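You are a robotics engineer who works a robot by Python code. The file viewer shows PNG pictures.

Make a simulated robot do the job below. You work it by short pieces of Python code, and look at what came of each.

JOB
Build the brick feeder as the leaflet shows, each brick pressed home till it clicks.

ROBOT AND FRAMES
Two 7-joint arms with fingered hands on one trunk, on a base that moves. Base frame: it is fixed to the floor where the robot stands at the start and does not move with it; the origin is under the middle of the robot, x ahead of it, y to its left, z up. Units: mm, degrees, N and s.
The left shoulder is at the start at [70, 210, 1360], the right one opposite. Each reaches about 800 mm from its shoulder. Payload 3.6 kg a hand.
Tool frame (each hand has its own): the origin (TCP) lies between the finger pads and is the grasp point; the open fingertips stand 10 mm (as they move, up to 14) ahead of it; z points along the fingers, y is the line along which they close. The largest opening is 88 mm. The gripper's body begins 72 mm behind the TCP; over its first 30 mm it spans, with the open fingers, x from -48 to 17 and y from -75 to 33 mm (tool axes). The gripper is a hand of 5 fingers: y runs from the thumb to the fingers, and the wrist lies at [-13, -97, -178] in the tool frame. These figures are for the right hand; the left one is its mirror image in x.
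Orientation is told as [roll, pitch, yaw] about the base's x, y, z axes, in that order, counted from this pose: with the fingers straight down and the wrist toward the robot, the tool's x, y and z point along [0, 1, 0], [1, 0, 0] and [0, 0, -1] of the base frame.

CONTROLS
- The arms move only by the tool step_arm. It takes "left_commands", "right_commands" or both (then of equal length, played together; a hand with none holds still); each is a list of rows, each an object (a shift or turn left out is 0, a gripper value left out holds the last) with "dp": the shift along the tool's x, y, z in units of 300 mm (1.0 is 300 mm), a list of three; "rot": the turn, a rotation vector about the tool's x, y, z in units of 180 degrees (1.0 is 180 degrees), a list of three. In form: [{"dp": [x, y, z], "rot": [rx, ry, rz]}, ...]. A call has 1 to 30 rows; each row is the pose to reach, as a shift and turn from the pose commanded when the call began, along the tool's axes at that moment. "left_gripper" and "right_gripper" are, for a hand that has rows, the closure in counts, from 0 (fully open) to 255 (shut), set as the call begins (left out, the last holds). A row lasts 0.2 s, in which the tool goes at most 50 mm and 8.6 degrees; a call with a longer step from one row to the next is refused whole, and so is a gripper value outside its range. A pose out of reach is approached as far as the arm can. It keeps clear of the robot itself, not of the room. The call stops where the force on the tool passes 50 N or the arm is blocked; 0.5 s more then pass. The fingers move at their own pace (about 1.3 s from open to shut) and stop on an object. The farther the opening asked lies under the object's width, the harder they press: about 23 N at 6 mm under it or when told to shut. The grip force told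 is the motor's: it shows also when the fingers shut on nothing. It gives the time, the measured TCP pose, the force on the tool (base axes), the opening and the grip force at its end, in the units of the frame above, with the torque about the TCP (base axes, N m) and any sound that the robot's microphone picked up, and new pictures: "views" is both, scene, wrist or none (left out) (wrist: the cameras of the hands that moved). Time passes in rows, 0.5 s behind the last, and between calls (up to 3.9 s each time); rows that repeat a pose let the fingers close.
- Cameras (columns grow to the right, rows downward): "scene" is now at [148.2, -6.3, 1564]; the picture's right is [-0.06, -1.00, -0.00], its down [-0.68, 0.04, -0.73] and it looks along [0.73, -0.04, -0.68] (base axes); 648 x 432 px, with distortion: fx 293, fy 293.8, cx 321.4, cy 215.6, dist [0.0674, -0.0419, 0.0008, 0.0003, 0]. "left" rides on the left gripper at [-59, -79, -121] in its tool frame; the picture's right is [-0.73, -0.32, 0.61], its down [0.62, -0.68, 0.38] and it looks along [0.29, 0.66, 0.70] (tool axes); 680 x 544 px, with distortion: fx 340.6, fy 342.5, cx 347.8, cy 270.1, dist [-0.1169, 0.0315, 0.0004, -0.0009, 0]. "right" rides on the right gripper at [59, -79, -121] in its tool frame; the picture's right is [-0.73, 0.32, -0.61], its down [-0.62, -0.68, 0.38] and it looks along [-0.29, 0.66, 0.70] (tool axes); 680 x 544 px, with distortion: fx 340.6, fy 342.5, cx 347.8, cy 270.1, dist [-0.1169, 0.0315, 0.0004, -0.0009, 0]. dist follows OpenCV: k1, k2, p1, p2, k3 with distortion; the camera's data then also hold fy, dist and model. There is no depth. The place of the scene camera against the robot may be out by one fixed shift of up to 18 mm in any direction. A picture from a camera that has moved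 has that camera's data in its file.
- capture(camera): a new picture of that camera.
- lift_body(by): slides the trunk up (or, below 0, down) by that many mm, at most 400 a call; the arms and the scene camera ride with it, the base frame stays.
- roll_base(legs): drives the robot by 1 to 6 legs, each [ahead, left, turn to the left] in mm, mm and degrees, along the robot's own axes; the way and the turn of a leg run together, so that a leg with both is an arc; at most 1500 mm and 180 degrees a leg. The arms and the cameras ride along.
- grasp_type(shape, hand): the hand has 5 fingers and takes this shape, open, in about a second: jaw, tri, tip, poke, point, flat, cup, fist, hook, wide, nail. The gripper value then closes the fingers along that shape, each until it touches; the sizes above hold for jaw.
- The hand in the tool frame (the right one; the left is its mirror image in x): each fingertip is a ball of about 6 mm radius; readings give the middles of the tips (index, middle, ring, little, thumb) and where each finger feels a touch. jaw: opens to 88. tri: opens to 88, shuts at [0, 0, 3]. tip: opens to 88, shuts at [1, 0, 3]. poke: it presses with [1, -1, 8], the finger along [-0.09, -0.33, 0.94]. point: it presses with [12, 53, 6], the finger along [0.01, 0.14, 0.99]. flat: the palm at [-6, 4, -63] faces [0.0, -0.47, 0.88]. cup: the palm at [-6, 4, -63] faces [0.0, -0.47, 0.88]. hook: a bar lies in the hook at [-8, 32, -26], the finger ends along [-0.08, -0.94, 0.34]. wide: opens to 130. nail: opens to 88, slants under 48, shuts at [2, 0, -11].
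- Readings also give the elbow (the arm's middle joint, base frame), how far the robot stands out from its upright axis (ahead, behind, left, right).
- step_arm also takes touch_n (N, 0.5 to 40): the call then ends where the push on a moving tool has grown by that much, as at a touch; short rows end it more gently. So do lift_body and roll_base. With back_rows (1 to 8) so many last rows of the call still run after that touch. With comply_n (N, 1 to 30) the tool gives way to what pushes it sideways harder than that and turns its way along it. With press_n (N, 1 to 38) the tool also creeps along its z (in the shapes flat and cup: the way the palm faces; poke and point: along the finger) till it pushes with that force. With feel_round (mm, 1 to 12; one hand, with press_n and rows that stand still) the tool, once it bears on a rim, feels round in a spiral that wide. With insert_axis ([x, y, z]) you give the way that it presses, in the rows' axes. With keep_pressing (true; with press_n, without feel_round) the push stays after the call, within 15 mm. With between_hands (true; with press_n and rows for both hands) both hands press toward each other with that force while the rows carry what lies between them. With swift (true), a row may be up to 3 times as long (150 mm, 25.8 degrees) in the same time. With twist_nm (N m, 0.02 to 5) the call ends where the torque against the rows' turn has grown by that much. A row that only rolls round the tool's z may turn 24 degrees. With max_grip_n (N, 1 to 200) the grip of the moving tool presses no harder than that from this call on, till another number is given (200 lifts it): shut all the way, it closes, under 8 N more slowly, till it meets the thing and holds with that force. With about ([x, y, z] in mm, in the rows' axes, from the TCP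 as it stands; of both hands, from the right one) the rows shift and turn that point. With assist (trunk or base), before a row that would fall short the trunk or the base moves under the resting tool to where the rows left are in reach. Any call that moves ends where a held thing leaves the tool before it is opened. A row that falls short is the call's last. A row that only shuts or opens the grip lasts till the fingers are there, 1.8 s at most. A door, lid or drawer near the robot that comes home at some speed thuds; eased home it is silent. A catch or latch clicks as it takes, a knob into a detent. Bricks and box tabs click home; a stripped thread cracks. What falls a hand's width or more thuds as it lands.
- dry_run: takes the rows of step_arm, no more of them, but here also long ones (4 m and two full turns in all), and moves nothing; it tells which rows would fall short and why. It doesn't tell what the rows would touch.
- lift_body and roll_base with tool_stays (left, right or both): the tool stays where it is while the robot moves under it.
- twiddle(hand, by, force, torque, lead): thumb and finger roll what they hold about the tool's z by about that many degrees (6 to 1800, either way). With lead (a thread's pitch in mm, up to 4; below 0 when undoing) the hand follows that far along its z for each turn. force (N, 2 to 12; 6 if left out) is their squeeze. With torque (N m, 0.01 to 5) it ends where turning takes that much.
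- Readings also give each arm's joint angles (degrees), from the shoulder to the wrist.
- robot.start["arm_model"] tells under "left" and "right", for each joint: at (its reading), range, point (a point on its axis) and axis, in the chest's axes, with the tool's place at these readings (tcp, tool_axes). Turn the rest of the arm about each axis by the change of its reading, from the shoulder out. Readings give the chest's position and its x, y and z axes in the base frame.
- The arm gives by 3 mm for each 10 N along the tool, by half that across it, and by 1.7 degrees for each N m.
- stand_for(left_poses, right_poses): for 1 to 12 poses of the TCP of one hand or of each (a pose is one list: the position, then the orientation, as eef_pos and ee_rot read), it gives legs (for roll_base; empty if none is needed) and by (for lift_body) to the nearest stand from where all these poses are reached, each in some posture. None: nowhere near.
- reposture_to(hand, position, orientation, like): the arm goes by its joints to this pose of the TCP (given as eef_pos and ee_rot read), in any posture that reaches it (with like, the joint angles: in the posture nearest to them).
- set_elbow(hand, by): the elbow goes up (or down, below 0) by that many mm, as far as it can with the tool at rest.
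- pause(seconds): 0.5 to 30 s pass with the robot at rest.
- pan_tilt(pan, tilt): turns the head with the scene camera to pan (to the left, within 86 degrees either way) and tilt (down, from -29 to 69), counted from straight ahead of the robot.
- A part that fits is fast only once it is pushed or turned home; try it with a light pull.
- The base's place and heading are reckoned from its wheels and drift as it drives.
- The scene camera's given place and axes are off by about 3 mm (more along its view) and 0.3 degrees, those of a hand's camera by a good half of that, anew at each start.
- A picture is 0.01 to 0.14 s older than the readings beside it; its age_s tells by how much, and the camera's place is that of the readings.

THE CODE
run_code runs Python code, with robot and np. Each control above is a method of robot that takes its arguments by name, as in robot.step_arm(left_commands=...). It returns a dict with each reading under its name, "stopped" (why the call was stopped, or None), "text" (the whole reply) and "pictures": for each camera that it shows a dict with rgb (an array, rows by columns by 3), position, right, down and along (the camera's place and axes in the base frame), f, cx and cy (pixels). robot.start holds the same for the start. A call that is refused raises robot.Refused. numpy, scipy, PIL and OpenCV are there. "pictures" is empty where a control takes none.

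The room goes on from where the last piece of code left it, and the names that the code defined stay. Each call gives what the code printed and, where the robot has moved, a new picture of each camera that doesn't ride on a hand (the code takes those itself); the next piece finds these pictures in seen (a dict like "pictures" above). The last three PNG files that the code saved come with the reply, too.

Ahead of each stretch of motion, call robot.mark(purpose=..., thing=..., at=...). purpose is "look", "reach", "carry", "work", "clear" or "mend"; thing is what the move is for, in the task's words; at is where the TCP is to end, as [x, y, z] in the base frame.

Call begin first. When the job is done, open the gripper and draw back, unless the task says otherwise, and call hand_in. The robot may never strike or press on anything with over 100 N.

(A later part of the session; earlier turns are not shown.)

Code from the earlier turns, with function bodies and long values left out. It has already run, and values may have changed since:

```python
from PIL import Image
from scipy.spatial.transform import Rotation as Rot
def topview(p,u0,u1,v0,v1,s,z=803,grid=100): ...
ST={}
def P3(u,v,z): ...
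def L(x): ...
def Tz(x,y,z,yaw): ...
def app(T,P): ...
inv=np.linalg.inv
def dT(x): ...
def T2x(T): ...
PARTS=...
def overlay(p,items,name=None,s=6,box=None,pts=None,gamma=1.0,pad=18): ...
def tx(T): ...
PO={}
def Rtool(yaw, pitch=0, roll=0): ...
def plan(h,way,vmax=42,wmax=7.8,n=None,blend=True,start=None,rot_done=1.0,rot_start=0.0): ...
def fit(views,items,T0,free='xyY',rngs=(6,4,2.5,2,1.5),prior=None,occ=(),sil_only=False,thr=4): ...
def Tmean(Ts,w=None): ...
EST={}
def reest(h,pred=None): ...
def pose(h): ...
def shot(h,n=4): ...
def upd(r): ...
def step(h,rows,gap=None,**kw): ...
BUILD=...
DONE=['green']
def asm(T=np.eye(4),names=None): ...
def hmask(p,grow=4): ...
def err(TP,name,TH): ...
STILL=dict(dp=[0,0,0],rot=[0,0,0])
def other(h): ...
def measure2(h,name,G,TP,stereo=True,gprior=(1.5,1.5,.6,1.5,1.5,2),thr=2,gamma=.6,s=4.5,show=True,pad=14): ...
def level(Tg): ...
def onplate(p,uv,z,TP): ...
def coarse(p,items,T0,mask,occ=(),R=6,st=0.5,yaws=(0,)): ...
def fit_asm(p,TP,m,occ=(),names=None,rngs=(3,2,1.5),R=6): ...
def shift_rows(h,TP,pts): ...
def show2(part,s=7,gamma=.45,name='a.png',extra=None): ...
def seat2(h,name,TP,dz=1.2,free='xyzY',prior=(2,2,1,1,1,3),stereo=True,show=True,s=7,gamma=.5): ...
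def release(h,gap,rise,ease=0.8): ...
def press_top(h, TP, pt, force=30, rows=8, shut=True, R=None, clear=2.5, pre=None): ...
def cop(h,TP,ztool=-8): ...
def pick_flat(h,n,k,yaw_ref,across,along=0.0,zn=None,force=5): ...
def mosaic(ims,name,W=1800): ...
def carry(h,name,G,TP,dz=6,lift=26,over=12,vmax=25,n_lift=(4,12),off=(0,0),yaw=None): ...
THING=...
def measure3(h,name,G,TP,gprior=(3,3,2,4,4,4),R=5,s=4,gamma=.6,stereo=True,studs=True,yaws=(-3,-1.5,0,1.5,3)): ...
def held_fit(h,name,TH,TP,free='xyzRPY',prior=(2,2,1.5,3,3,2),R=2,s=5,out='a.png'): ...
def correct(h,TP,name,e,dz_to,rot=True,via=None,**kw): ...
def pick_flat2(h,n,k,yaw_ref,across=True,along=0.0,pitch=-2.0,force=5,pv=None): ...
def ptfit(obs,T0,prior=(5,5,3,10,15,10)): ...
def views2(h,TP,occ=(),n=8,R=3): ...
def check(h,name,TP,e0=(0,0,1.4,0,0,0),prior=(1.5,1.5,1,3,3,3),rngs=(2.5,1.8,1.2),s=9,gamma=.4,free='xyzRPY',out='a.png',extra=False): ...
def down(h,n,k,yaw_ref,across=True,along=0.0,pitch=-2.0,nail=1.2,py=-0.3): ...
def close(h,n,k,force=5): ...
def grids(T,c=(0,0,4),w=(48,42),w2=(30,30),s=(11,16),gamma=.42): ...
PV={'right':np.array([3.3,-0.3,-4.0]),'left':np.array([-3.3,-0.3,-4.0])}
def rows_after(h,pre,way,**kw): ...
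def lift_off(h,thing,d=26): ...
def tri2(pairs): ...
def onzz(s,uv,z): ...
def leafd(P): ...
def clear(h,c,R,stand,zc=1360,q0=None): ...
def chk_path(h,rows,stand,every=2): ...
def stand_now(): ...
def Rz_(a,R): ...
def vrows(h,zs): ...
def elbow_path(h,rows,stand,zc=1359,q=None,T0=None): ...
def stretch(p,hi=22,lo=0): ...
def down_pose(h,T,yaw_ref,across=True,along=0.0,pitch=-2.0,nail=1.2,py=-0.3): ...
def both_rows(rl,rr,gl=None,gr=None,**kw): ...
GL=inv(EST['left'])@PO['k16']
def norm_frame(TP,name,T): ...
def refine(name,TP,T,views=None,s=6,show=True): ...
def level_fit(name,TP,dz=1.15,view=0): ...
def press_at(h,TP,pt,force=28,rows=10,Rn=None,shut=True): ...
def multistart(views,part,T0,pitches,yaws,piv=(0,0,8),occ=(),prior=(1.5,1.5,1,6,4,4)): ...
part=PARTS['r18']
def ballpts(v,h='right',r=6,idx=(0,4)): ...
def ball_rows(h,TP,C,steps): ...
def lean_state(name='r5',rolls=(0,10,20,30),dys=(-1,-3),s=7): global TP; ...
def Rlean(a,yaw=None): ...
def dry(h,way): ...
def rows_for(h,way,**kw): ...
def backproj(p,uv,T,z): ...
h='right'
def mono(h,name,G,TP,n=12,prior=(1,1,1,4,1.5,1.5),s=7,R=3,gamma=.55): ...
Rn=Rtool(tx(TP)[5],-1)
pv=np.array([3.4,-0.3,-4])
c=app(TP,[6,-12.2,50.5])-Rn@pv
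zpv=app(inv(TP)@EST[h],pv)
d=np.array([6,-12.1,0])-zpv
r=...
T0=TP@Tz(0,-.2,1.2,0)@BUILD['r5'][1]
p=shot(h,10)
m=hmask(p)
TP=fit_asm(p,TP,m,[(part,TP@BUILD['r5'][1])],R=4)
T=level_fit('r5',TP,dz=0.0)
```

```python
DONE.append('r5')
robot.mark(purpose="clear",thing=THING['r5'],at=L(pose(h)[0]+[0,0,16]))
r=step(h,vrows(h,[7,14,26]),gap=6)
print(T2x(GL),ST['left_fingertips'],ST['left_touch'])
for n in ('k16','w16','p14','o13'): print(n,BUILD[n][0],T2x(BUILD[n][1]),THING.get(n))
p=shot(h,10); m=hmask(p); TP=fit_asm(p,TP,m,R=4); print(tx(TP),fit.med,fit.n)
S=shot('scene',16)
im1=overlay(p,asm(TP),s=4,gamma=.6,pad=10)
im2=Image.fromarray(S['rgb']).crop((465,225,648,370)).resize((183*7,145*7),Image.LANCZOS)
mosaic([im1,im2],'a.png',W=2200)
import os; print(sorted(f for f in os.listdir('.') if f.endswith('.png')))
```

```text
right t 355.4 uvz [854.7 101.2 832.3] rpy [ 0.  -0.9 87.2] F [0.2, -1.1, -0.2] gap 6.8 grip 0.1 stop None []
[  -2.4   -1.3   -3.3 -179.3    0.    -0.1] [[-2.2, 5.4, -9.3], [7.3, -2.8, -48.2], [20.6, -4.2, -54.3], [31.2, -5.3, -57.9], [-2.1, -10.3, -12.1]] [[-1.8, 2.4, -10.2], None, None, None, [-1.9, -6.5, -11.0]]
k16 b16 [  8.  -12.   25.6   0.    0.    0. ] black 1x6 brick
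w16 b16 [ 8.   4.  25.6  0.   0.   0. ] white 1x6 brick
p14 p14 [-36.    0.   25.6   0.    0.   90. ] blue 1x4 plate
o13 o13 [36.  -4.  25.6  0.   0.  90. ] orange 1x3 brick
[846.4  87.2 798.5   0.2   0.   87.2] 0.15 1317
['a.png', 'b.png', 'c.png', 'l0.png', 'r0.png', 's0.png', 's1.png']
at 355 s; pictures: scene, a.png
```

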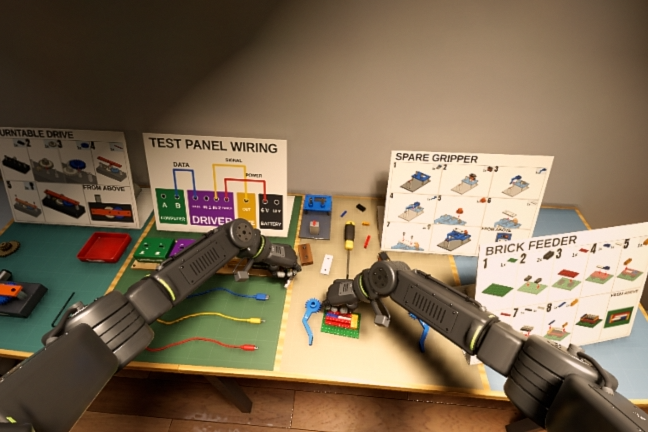

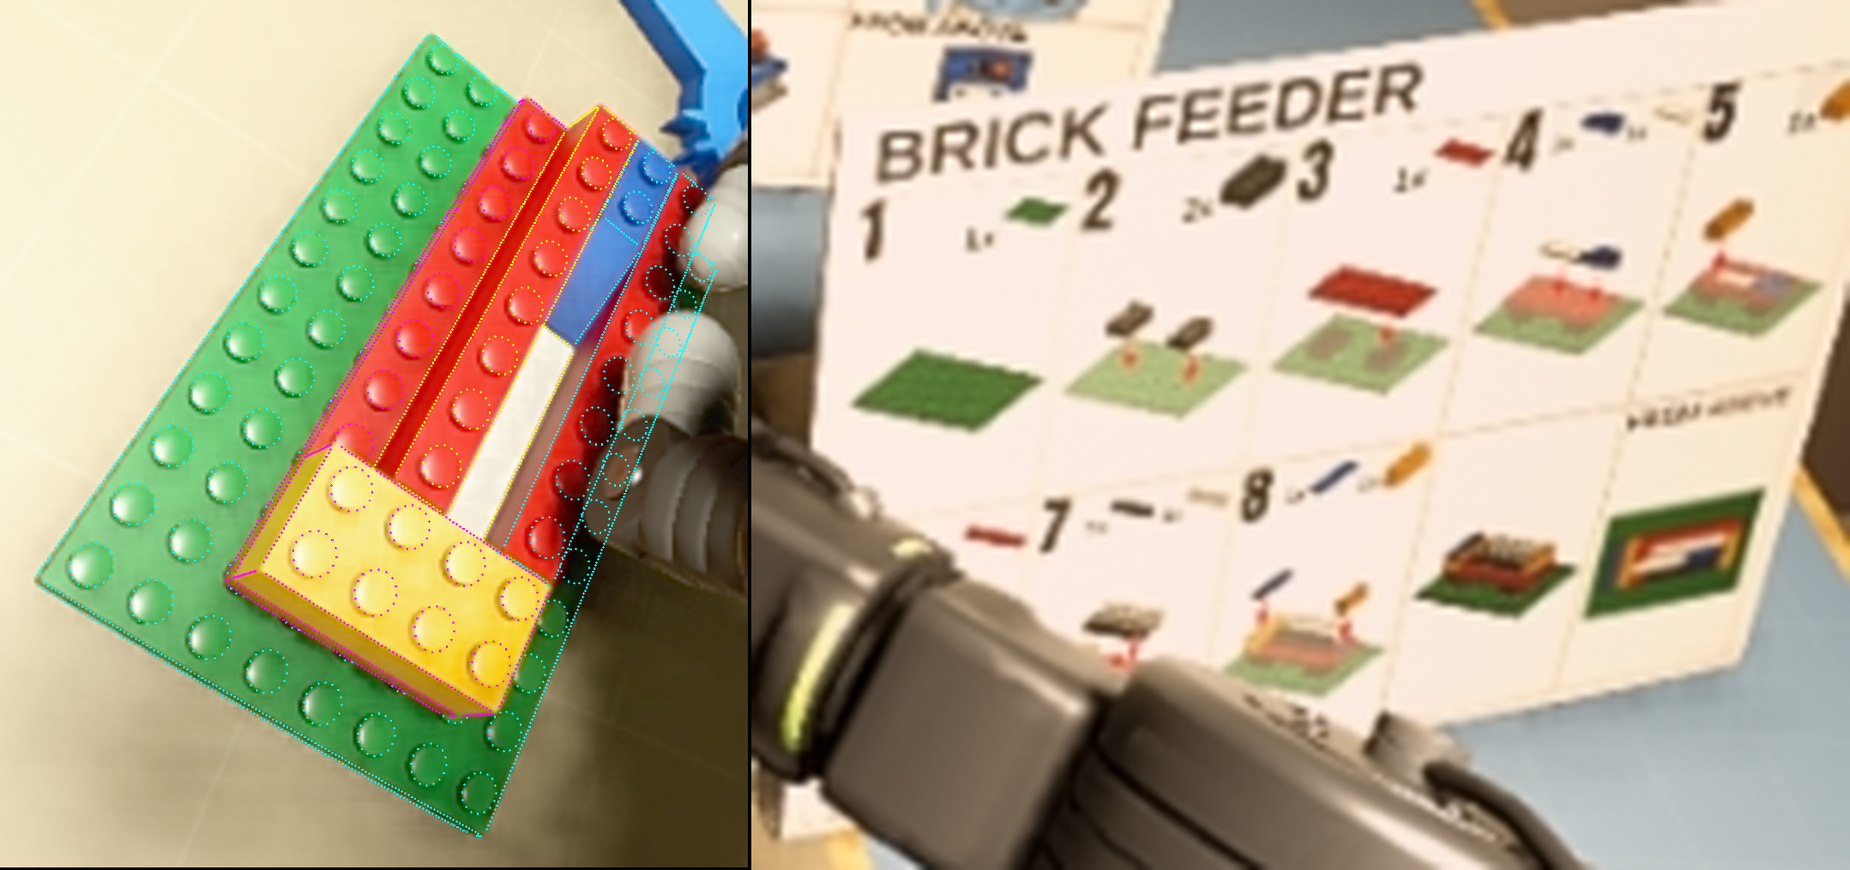

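```python
name='k16'; part=PARTS['b16']
c=[TP@Tz(0,0,7,0)@BUILD[name][1]@Tz(0,0,0,a)@inv(GL) for a in (0,180)]
Tg=min(c,key=lambda T:Rot.from_matrix(T[:3,:3].T@Rtool(-2)).magnitude()); print(tx(Tg))
pl,Rl=pose('left'); pr,Rr=pose('right')
wl=[(np.r_[Tg[:2,3],856],Tg[:3,:3]),(Tg[:3,3],Tg[:3,:3])]
wr=[(pr+[0,0,22]+(P3(-15,0,0)-P3(0,0,0)),Rr),(P3(742,150,852),Rtool(75))]
rl=plan('left',wl,vmax=22,wmax=6.5); rr=plan('right',wr,n=8); rr+= [rr[-1]]*(len(rl)-len(rr)); print(len(rl))
print(robot.dry_run(left_commands=rl,right_commands=rr)['text'].split('\n')[0])
sn=stand_now(); print(elbow_path('right',rr[:8],sn)[-1],elbow_path('left',rl,sn)[-1])
robot.mark(purpose="carry",thing=THING[name],at=L(Tg[:3,3]))
r=both_rows(rl,rr)
h='left'
pr_=shot('right',10); pl_=shot('left',16)
mosaic([overlay(v,[(part,EST['left']@GL)]+asm(TP),s=5,gamma=.45,pad=25) for v in (pl_,pr_)],'a.png',W=2200)
```

```text
[856.2 101.2 827.7 179.5   0.   87. ]
14
every row is in reach
(array([ 519., -100., 1147.]), array([ 39.,  28., -62.,  63.,  85., -46., -61.])) (array([1036., -234., 1060.]), array([  9.,  -1., -37.,  77., -19., -54.,  40.]))
left t 359.4 uvz [855.7 101.4 827.3] rpy [-0.1 -0.4 -3. ] F [1.2, 0.1, 0.6] gap 3.8 grip 5.0 stop None []
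    [-2.5, 6.0, -11.1] [-2.1, -10.3, -12.1] [[-3.1, 2.3, -10.9], None, None, None, [-2.2, -6.1, -11.5]]
right t 359.4 uvz [741.7 150.9 852. ] rpy [ 0.  -0.1 75. ] F [0.0, -0.1, 0.9] gap 6.8 grip 0.1 stop None []
    [2.5, 8.5, -10.3] [1.7, -10.1, -12.1] None
at 359 s; pictures: scene, a.png
```

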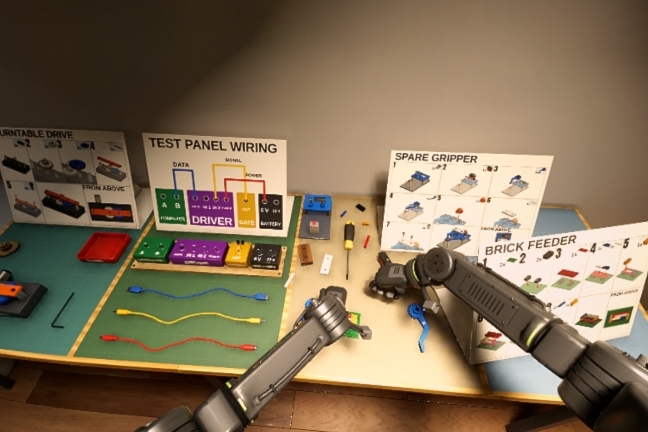

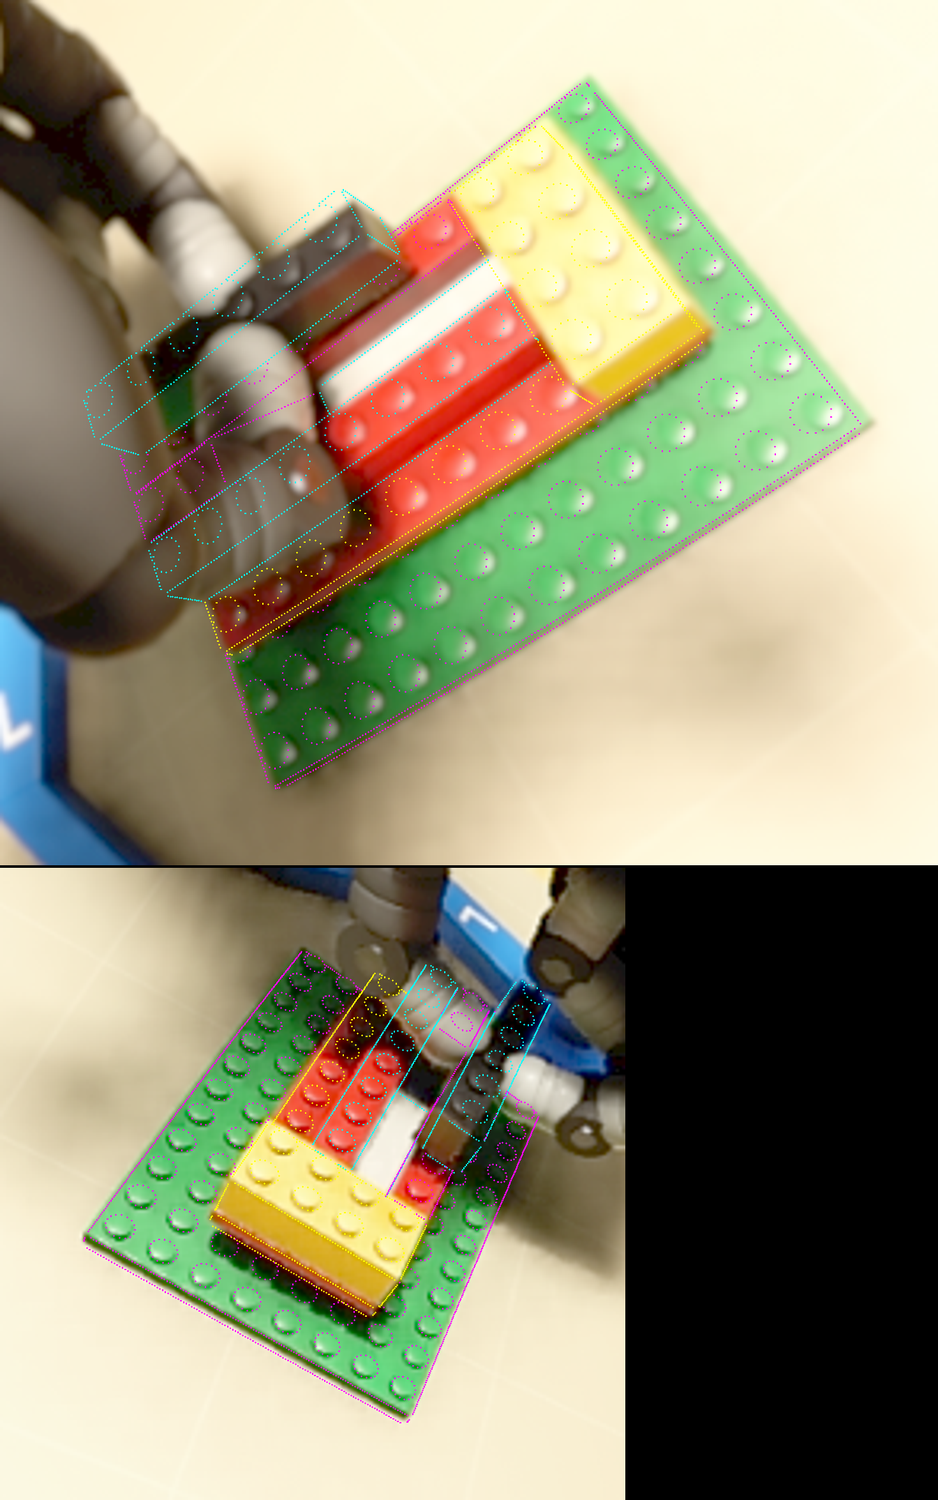

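```python
TP,vs=views2('left',TP,[(part,EST['left']@GL)],n=16,R=4)
res=[]
for pit in (-6,-3,0,3,6):
  for yw in (-5,0,5):
    T0=EST['left']@GL@dT(np.r_[0,0,0,0,pit,yw])
    try:
        T=fit(vs,part,T0,free='xyzRPY',prior=(3,2,2,4,5,5),thr=2,rngs=(4,3,2,1.5),occ=asm(TP)); res.append((fit.med,fit.n,err(TP,name,T),T))
    except Exception as ex: pass
res.sort(key=lambda b:b[0]/b[1]**2)
for b in res[:8]: print(b[:3])
measure2.views=vs; measure2.TH=res[0][3]; show2(part,s=8,gamma=.35)
```

```text
asm [845.1  86.6 800.   -0.3  -0.2  87.3] 0.28 973 moved [-1.4  0.6  1.5 -0.5 -0.3  0.1]
(0.22, 195, [-0.04, 0.33, 5.79, 0.64, 0.56, -4.37])
(0.22, 193, [-0.04, 0.34, 5.76, 0.76, 0.62, -4.34])
(0.23, 197, [-0.06, 0.19, 5.76, -0.43, 0.68, -4.44])
(0.23, 195, [-0.04, 0.33, 5.8, 0.64, 0.51, -4.37])
(0.23, 195, [-0.03, 0.33, 5.79, 0.65, 0.5, -4.35])
(0.23, 194, [-0.04, 0.34, 5.77, 0.79, 0.56, -4.34])
(0.24, 195, [0.09, 0.34, 6.17, 0.49, -0.65, -4.29])
(0.24, 194, [0.1, 0.34, 6.17, 0.49, -0.69, -4.28])
at 359 s; pictures: a.png
```

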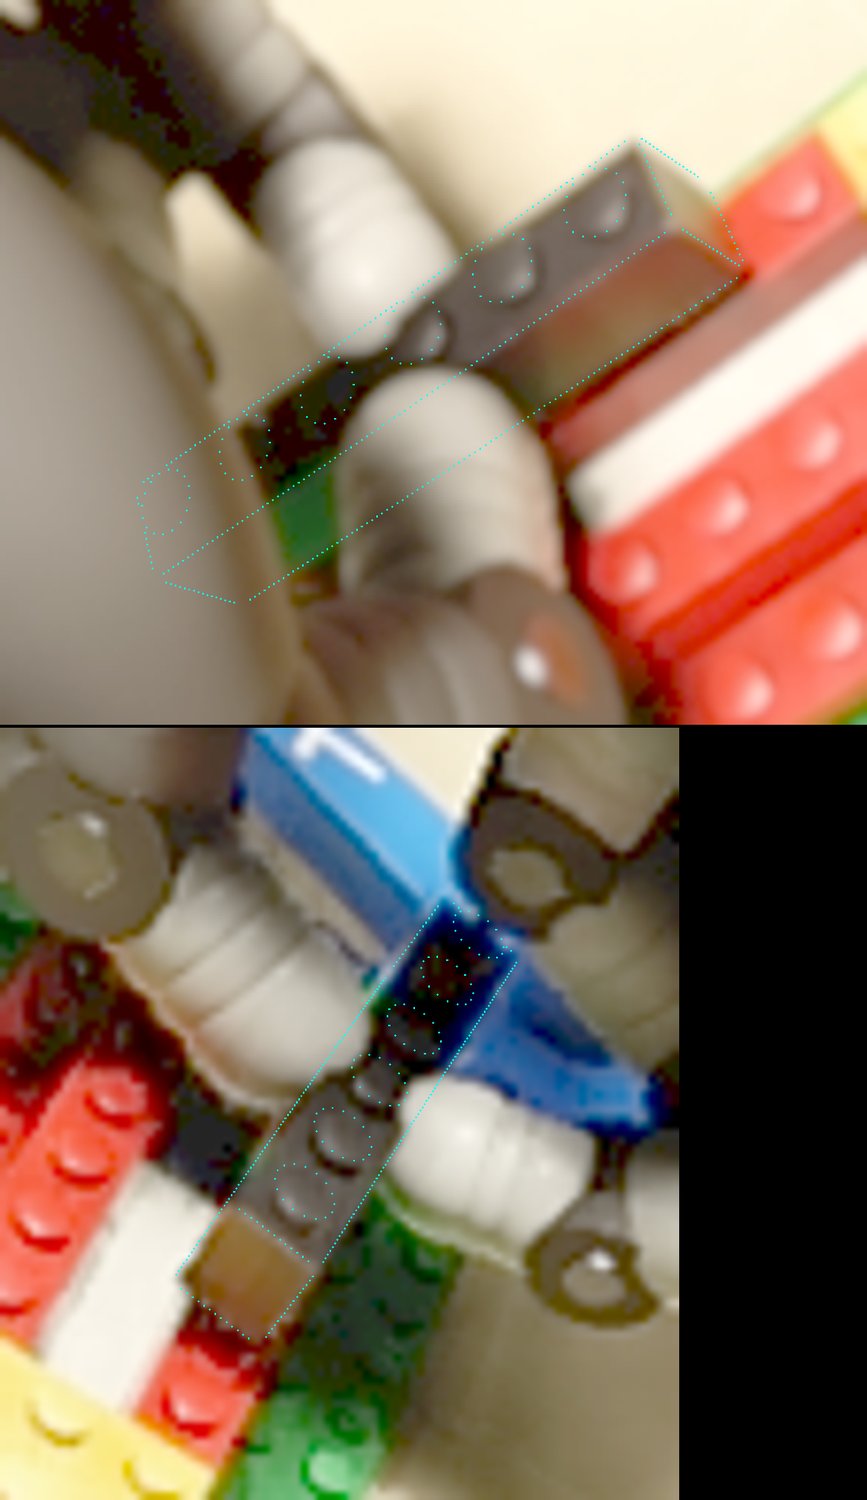

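```python
e=np.mean([b[2] for b in res[:6]],0); print(e)
r=correct('left',TP,name,e,2.3,via=[5.0,3.2],rot=True)
print(ST['left_fingertips'][0],ST['left_fingertips'][4],ST.get('left_touch'))
TP,e=check('left',name,TP,e0=(0,0,2.3,.6,.5,0),s=8,gamma=.35)
```

```text
[-0.   0.3  5.8  0.5  0.6 -4.4]
left t 360.4 uvz [855.6 101.4 824.3] rpy [-0.1 -0.5  1.5] F [0.6, 0.2, 0.2] gap 3.8 grip 4.6 stop None []
[-2.5, 6.0, -11.1] [-2.1, -10.3, -12.1] [[-2.7, 2.0, -11.0], None, None, None, [-2.0, -6.4, -11.4]]
 asm [844.   86.8 799.5  -0.2  -0.2  87.2] 0.23 978 moved [-1.1 -0.3 -0.5  0.1  0.1 -0.1]
  k16 ERR [0.99, 0.67, 1.25, 3.85, -0.16, 0.05] 0.37 [74, 86] sd [0.1 0.1 0.2 0.8 0.5 0.2] in tool [  -3.2   -3.    -2.2 -175.9    0.4    4.3]
at 360 s; pictures: scene, a.png
```

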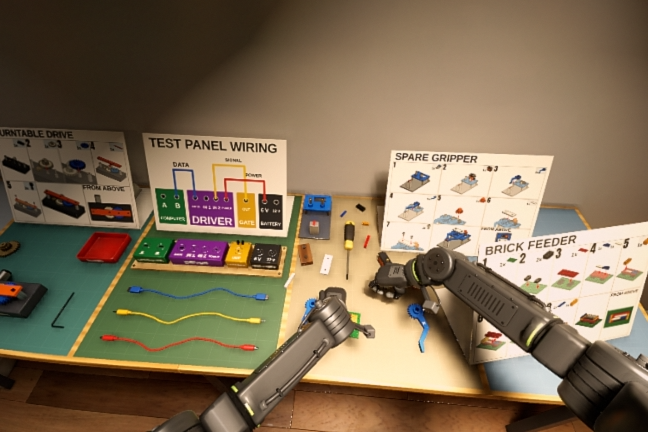

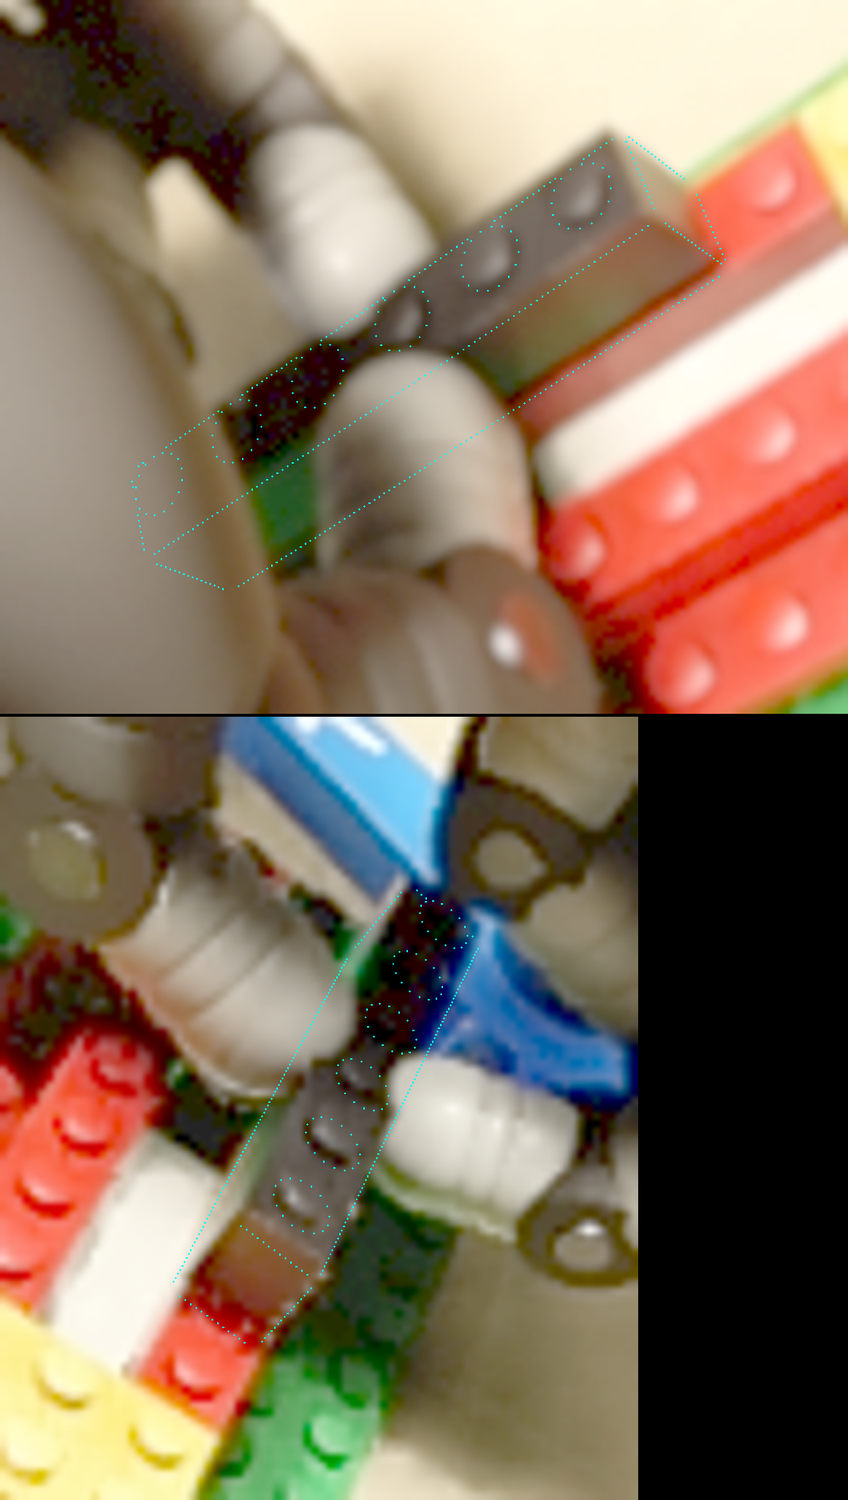

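```python
GL=inv(vs[0][0]['tcp'])@Tmean([b[3] for b in res[:6]]); print(T2x(GL))
def held(h,name,G,TP,n=16,s=8,gamma=.35,fine=True):
    part=PARTS[BUILD[name][0]]
    TP,vs=views2(h,TP,[(part,EST[h]@G)],n=n,R=3); T=vs[0][0]['tcp']@G; e=np.array(err(TP,name,T)); print(' by G',e)
    if fine:
        T2=fit(vs,part,T,free='xyzRPY',prior=(.5,.4,.4,1,1,1),thr=2,rngs=(1.5,1.2,1.0),occ=asm(TP)); print(' fine',err(TP,name,T2),fit.med,[len(E[1]) for E in fit.E]); held.T=T2
    measure2.views=vs; measure2.TH=T; show2(part,s=s,gamma=gamma)
    return TP,e
TP,e=held('left',name,GL,TP)
```

```text
[  -3.6   -2.8   -4.2 -179.4   -0.2    4.1]
 asm [844.   86.8 799.5  -0.2  -0.1  87.2] 0.24 977 moved [ 0.  0. -0.  0.  0.  0.]
 by G [0.6 0.5 3.3 0.3 0.4 0.2]
 fine [0.59, 0.47, 3.35, 0.6, 0.21, 0.0] 0.27 [72, 85]
at 360 s; pictures: a.png
```

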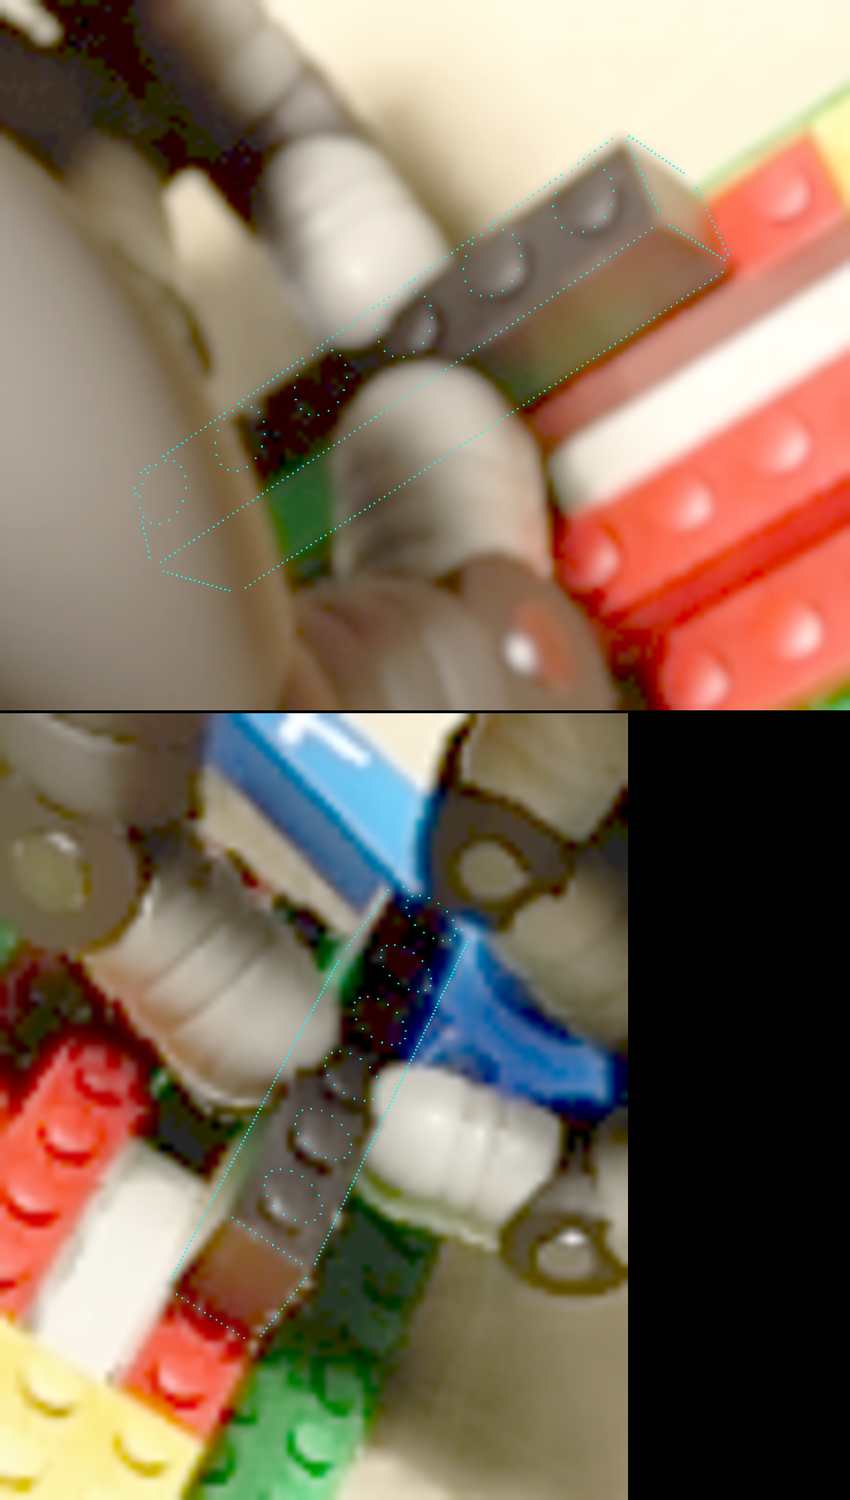

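```python
r=correct('left',TP,name,[0.7,0.25,2.95,0,0,0.1],0.9,via=[2.6,1.6],rot=True)
print(ST['left_fingertips'][0],ST['left_fingertips'][4],ST.get('left_touch'))
TP,e=held('left',name,GL,TP)
```

```text
left t 361.4 uvz [855.3 101.7 823. ] rpy [-0.  -0.5  1.3] F [0.8, 0.1, 1.8] gap 4.1 grip 5.0 stop None []
[-4.1, 5.9, -11.5] [-2.1, -10.3, -12.1] [[-2.4, 2.1, -10.1], None, None, None, [-3.5, -6.4, -10.7]]
 asm [844.6  86.2 800.   -0.3  -0.2  87.5] 0.23 951 moved [ 0.6  0.6  0.5 -0.1 -0.   0.3]
 by G [-0.3 -0.5  1.5  0.4  0.4 -0.3]
 fine [-0.55, -0.77, 1.74, 0.84, 0.42, -0.68] 0.16 [90, 87]
at 361 s; pictures: scene, a.png
```

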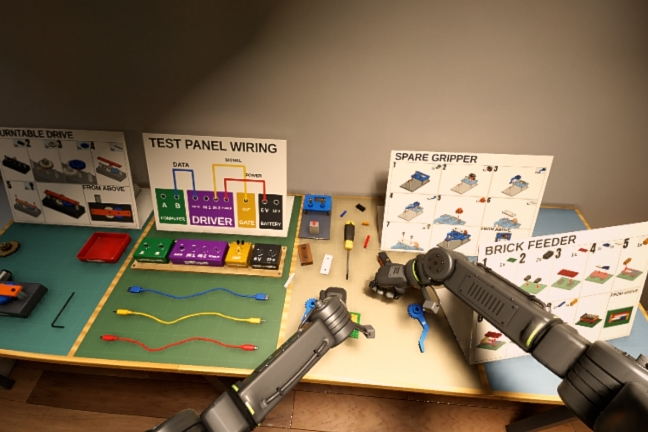

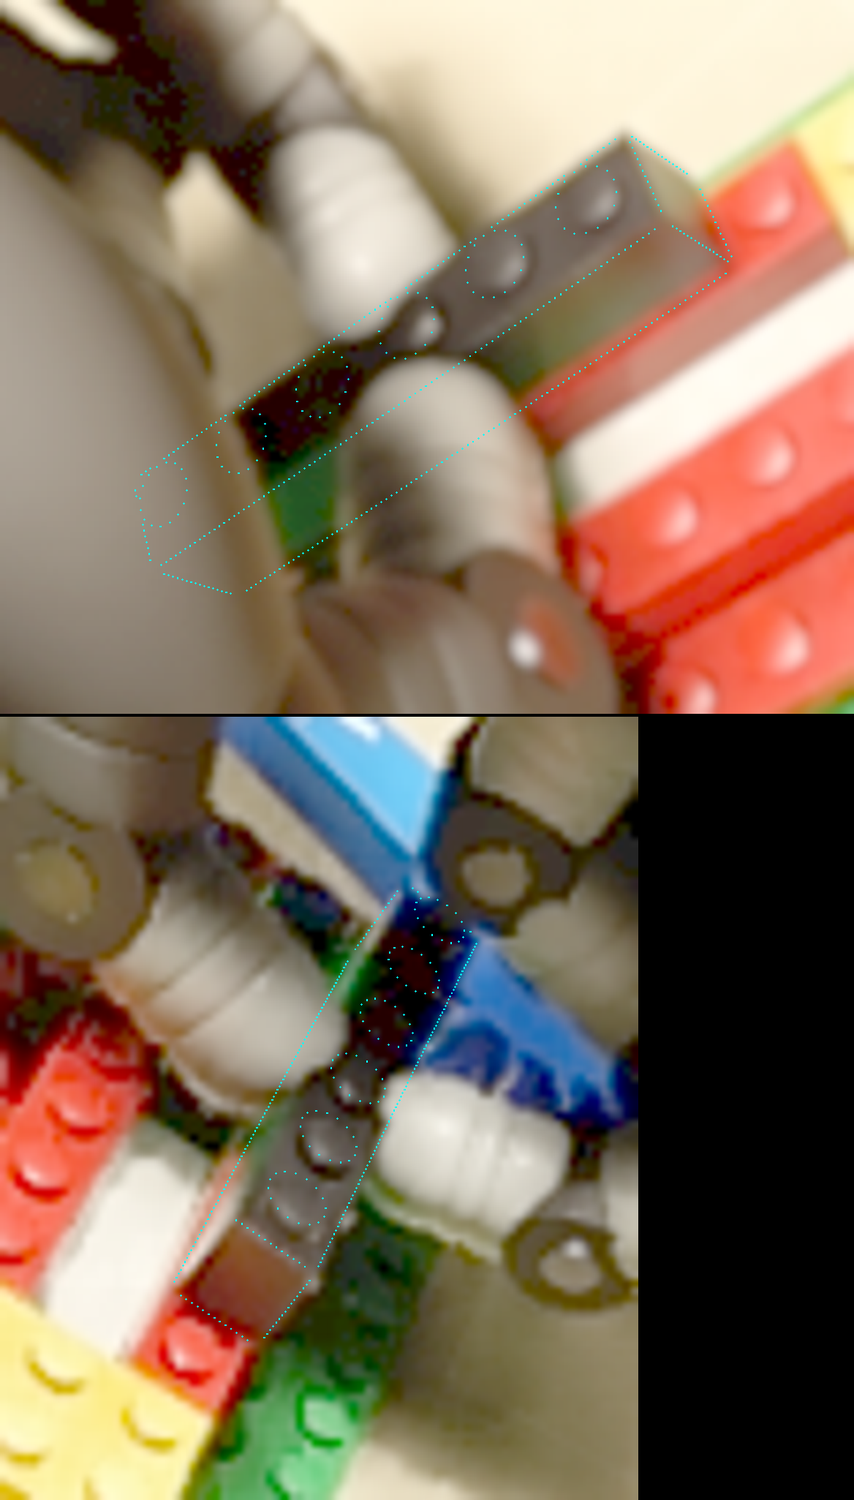

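```python
GL=inv(measure2.views[0][0]['tcp'])@held.T
r=correct('left',TP,name,[-0.45,-0.7,1.3,0,0,-0.6],0.8,via=[2.3,2.1,1.4],rot=True)
print(ST['left_fingertips'][0],ST['left_fingertips'][4],ST.get('left_touch'))
TP,e=held('left',name,GL,TP)
```

```text
left t 362.6 uvz [856.3 101.8 823.2] rpy [-0.  -0.4  1.6] F [0.8, 1.2, 3.1] gap 4.4 grip 4.8 stop None []
[-4.1, 5.9, -11.5] [-2.1, -10.3, -12.1] [[-2.8, 1.8, -9.6], None, None, None, [-1.8, -5.6, -10.1]]
 asm [845.2  86.6 800.7  -0.2  -0.1  87.4] 0.23 950 moved [ 0.6 -0.4  0.7  0.1  0.  -0.1]
 by G [-0.1 -0.5  1.3  0.9  0.4 -0.2]
 fine [-0.02, -0.38, 1.29, 1.48, 0.11, -0.42] 0.2 [88, 87]
at 363 s; pictures: scene, a.png
```

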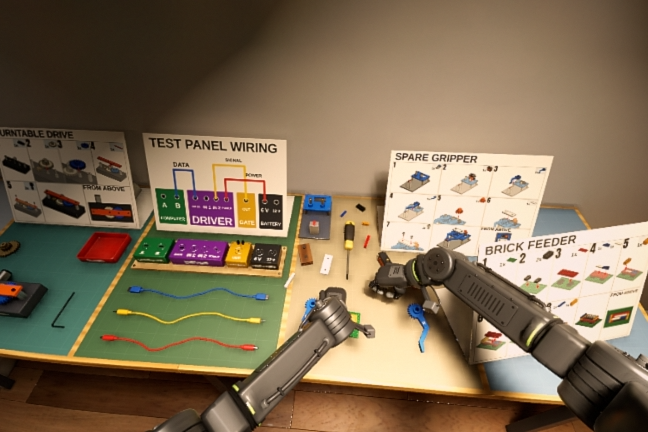

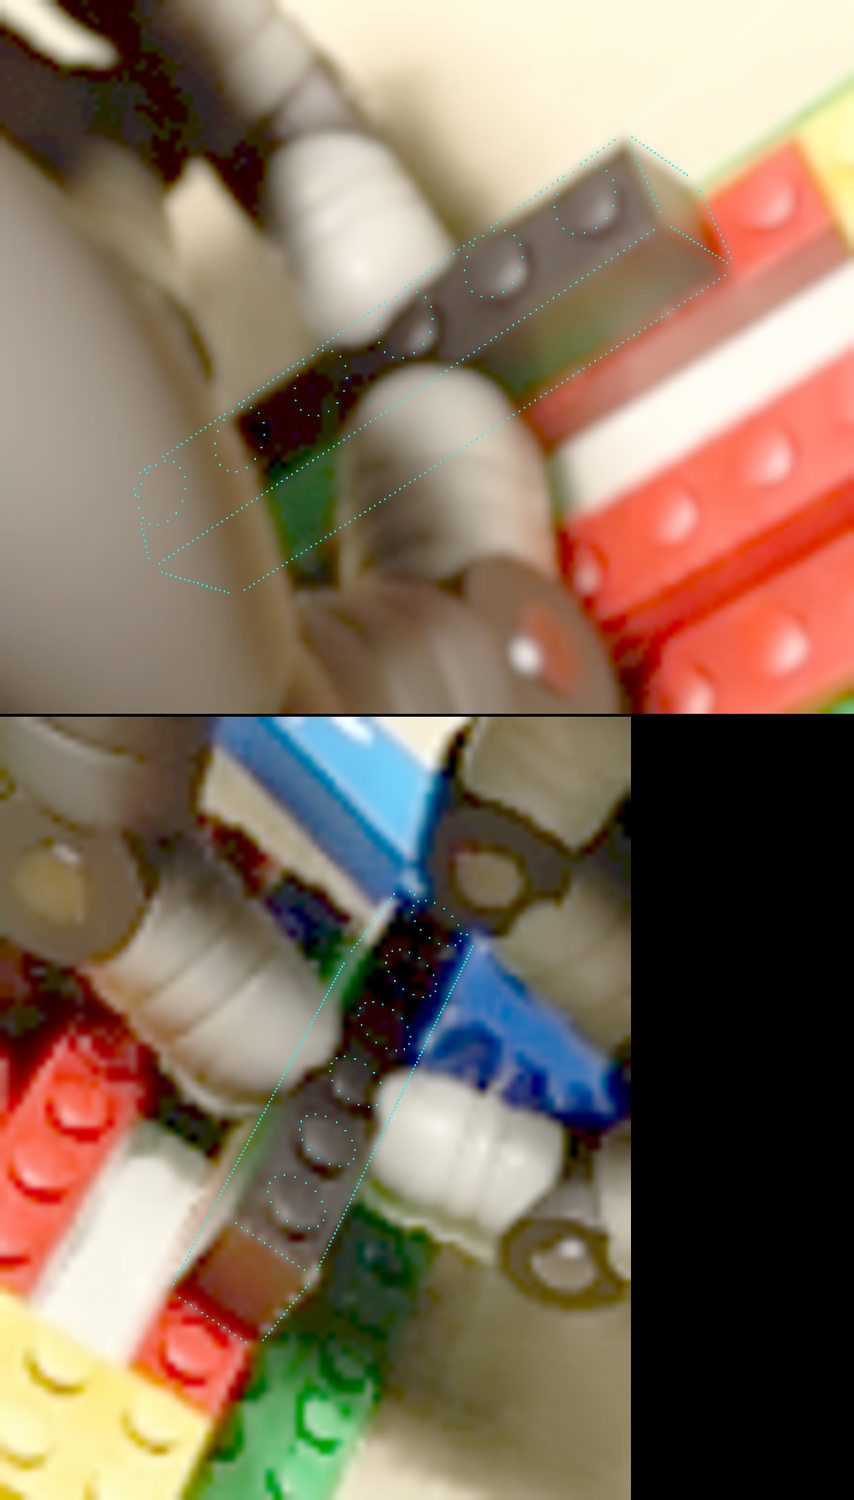

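```python
robot.mark(purpose="clear",thing=THING[name],at=L(pose('left')[0]+[0,0,15]))
r=step('left',vrows('left',[.6,1.1,4,10,15]),gap=10)
TP,vs=views2('left',TP,[(part,TP@BUILD[name][1])],n=16,R=3)
T=fit(vs,part,TP@Tz(0,0,1.2,0)@BUILD[name][1],free='xyzRPY',prior=(1,1,.7,2,1.5,1.5),thr=2,rngs=(2,1.5,1.2),occ=asm(TP)); print(err(TP,name,T),fit.med,[len(E[1]) for E in fit.E])
measure2.views=vs; level_fit(name,TP,view=0); level_fit(name,TP,view=1)
measure2.TH=TP@Tz(0,0,1.15,0)@BUILD[name][1]; show2(part,s=8,gamma=.35)
```

```text
left t 364.5 uvz [856.5 101.7 837.2] rpy [ 0.  -0.4  1.6] F [0.0, 0.3, 0.4] gap 10.1 grip 0.1 stop None []
 asm [844.5  87.  801.3  -0.1  -0.1  87.4] 0.21 986 moved [-0.7 -0.4  0.6  0.1  0.  -0. ]
[-0.03, -0.3, 1.46, 1.22, -0.19, -0.23] 0.21 [114, 120]
  level fit view 0 [0.07, -0.59, 1.15, -0.0, 0.0, -0.23] 0.12 108
  level fit view 1 [0.09, -0.52, 1.15, 0.0, 0.0, -0.59] 0.22 115
at 365 s; pictures: scene, a.png
```

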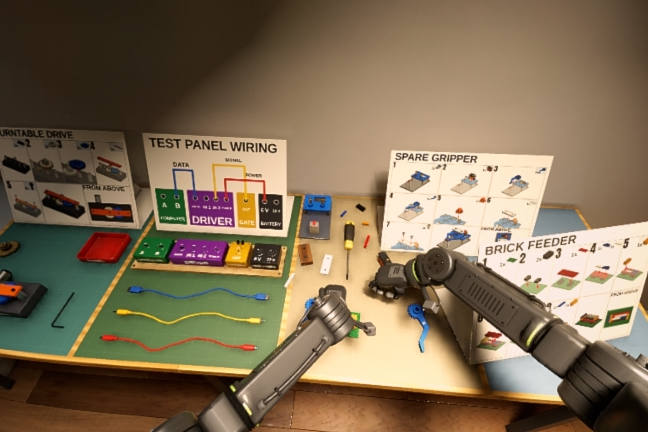

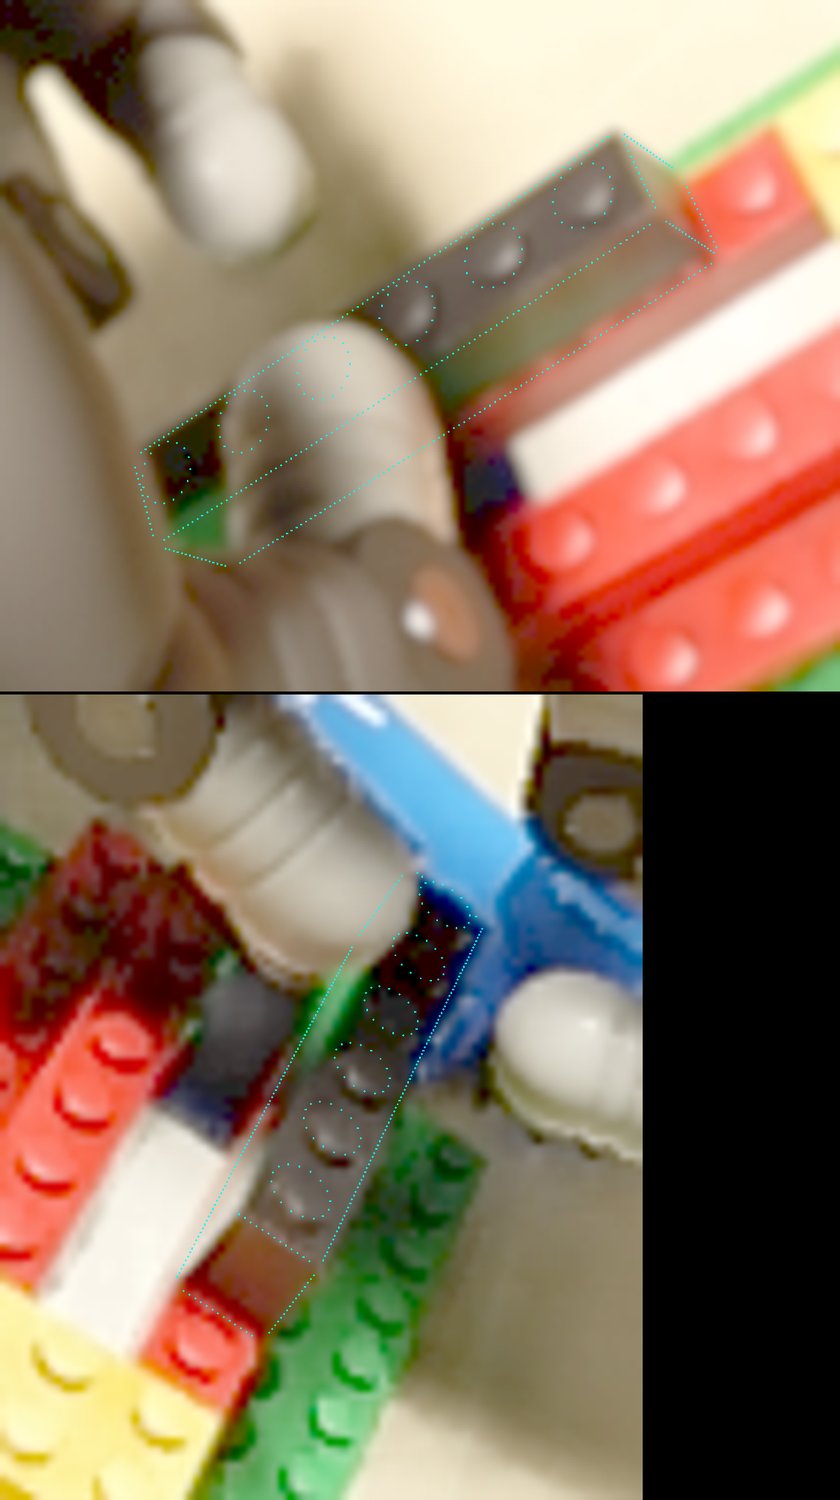

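```python
robot.mark(purpose="work",thing=THING[name],at=L(app(TP,[8,-11.3,38])-Rtool(1.6,-2)@PV['left']))
ck=press_at('left',TP,[8,-11.3,38.1],force=30,rows=11,Rn=Rtool(1.6,-1.5))
print(ST['left_fingertips'][0],ST['left_fingertips'][4])
```

```text
shift [-0.3 -2.8  0.1] gap to top 1.7
left t 367.0 uvz [856.6 100.1 827.8] rpy [-0.5 -2.3  2.1] F [1.71, 2.18, 18.14] gap 3.7 grip 8.0 stop None ['heard: click']
  [2.7, 3.8, 28.5] [[-5.2, 0.7, -9.1], None, None, None, [1.1, -1.9, -7.6]] cop [  8.  -13.7] CLICK
[-3.9, 3.4, -14.6] [-2.3, -6.9, -13.2]
at 367 s; pictures: scene
```

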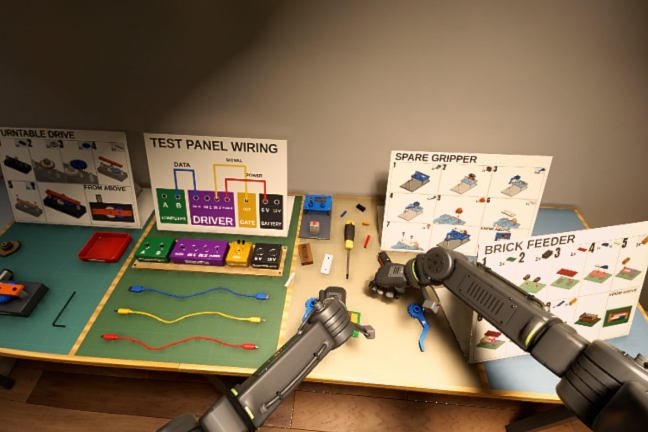

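```python
DONE.append('k16')
S=shot('scene',24); SF=S
im=topview(S,660,1120,120,560,3); im.save('a.png')
print(tx(PO['w16']))
```

```text
[998.7 186.  799.5   0.    0.  -18.5]
at 367 s; pictures: a.png
```

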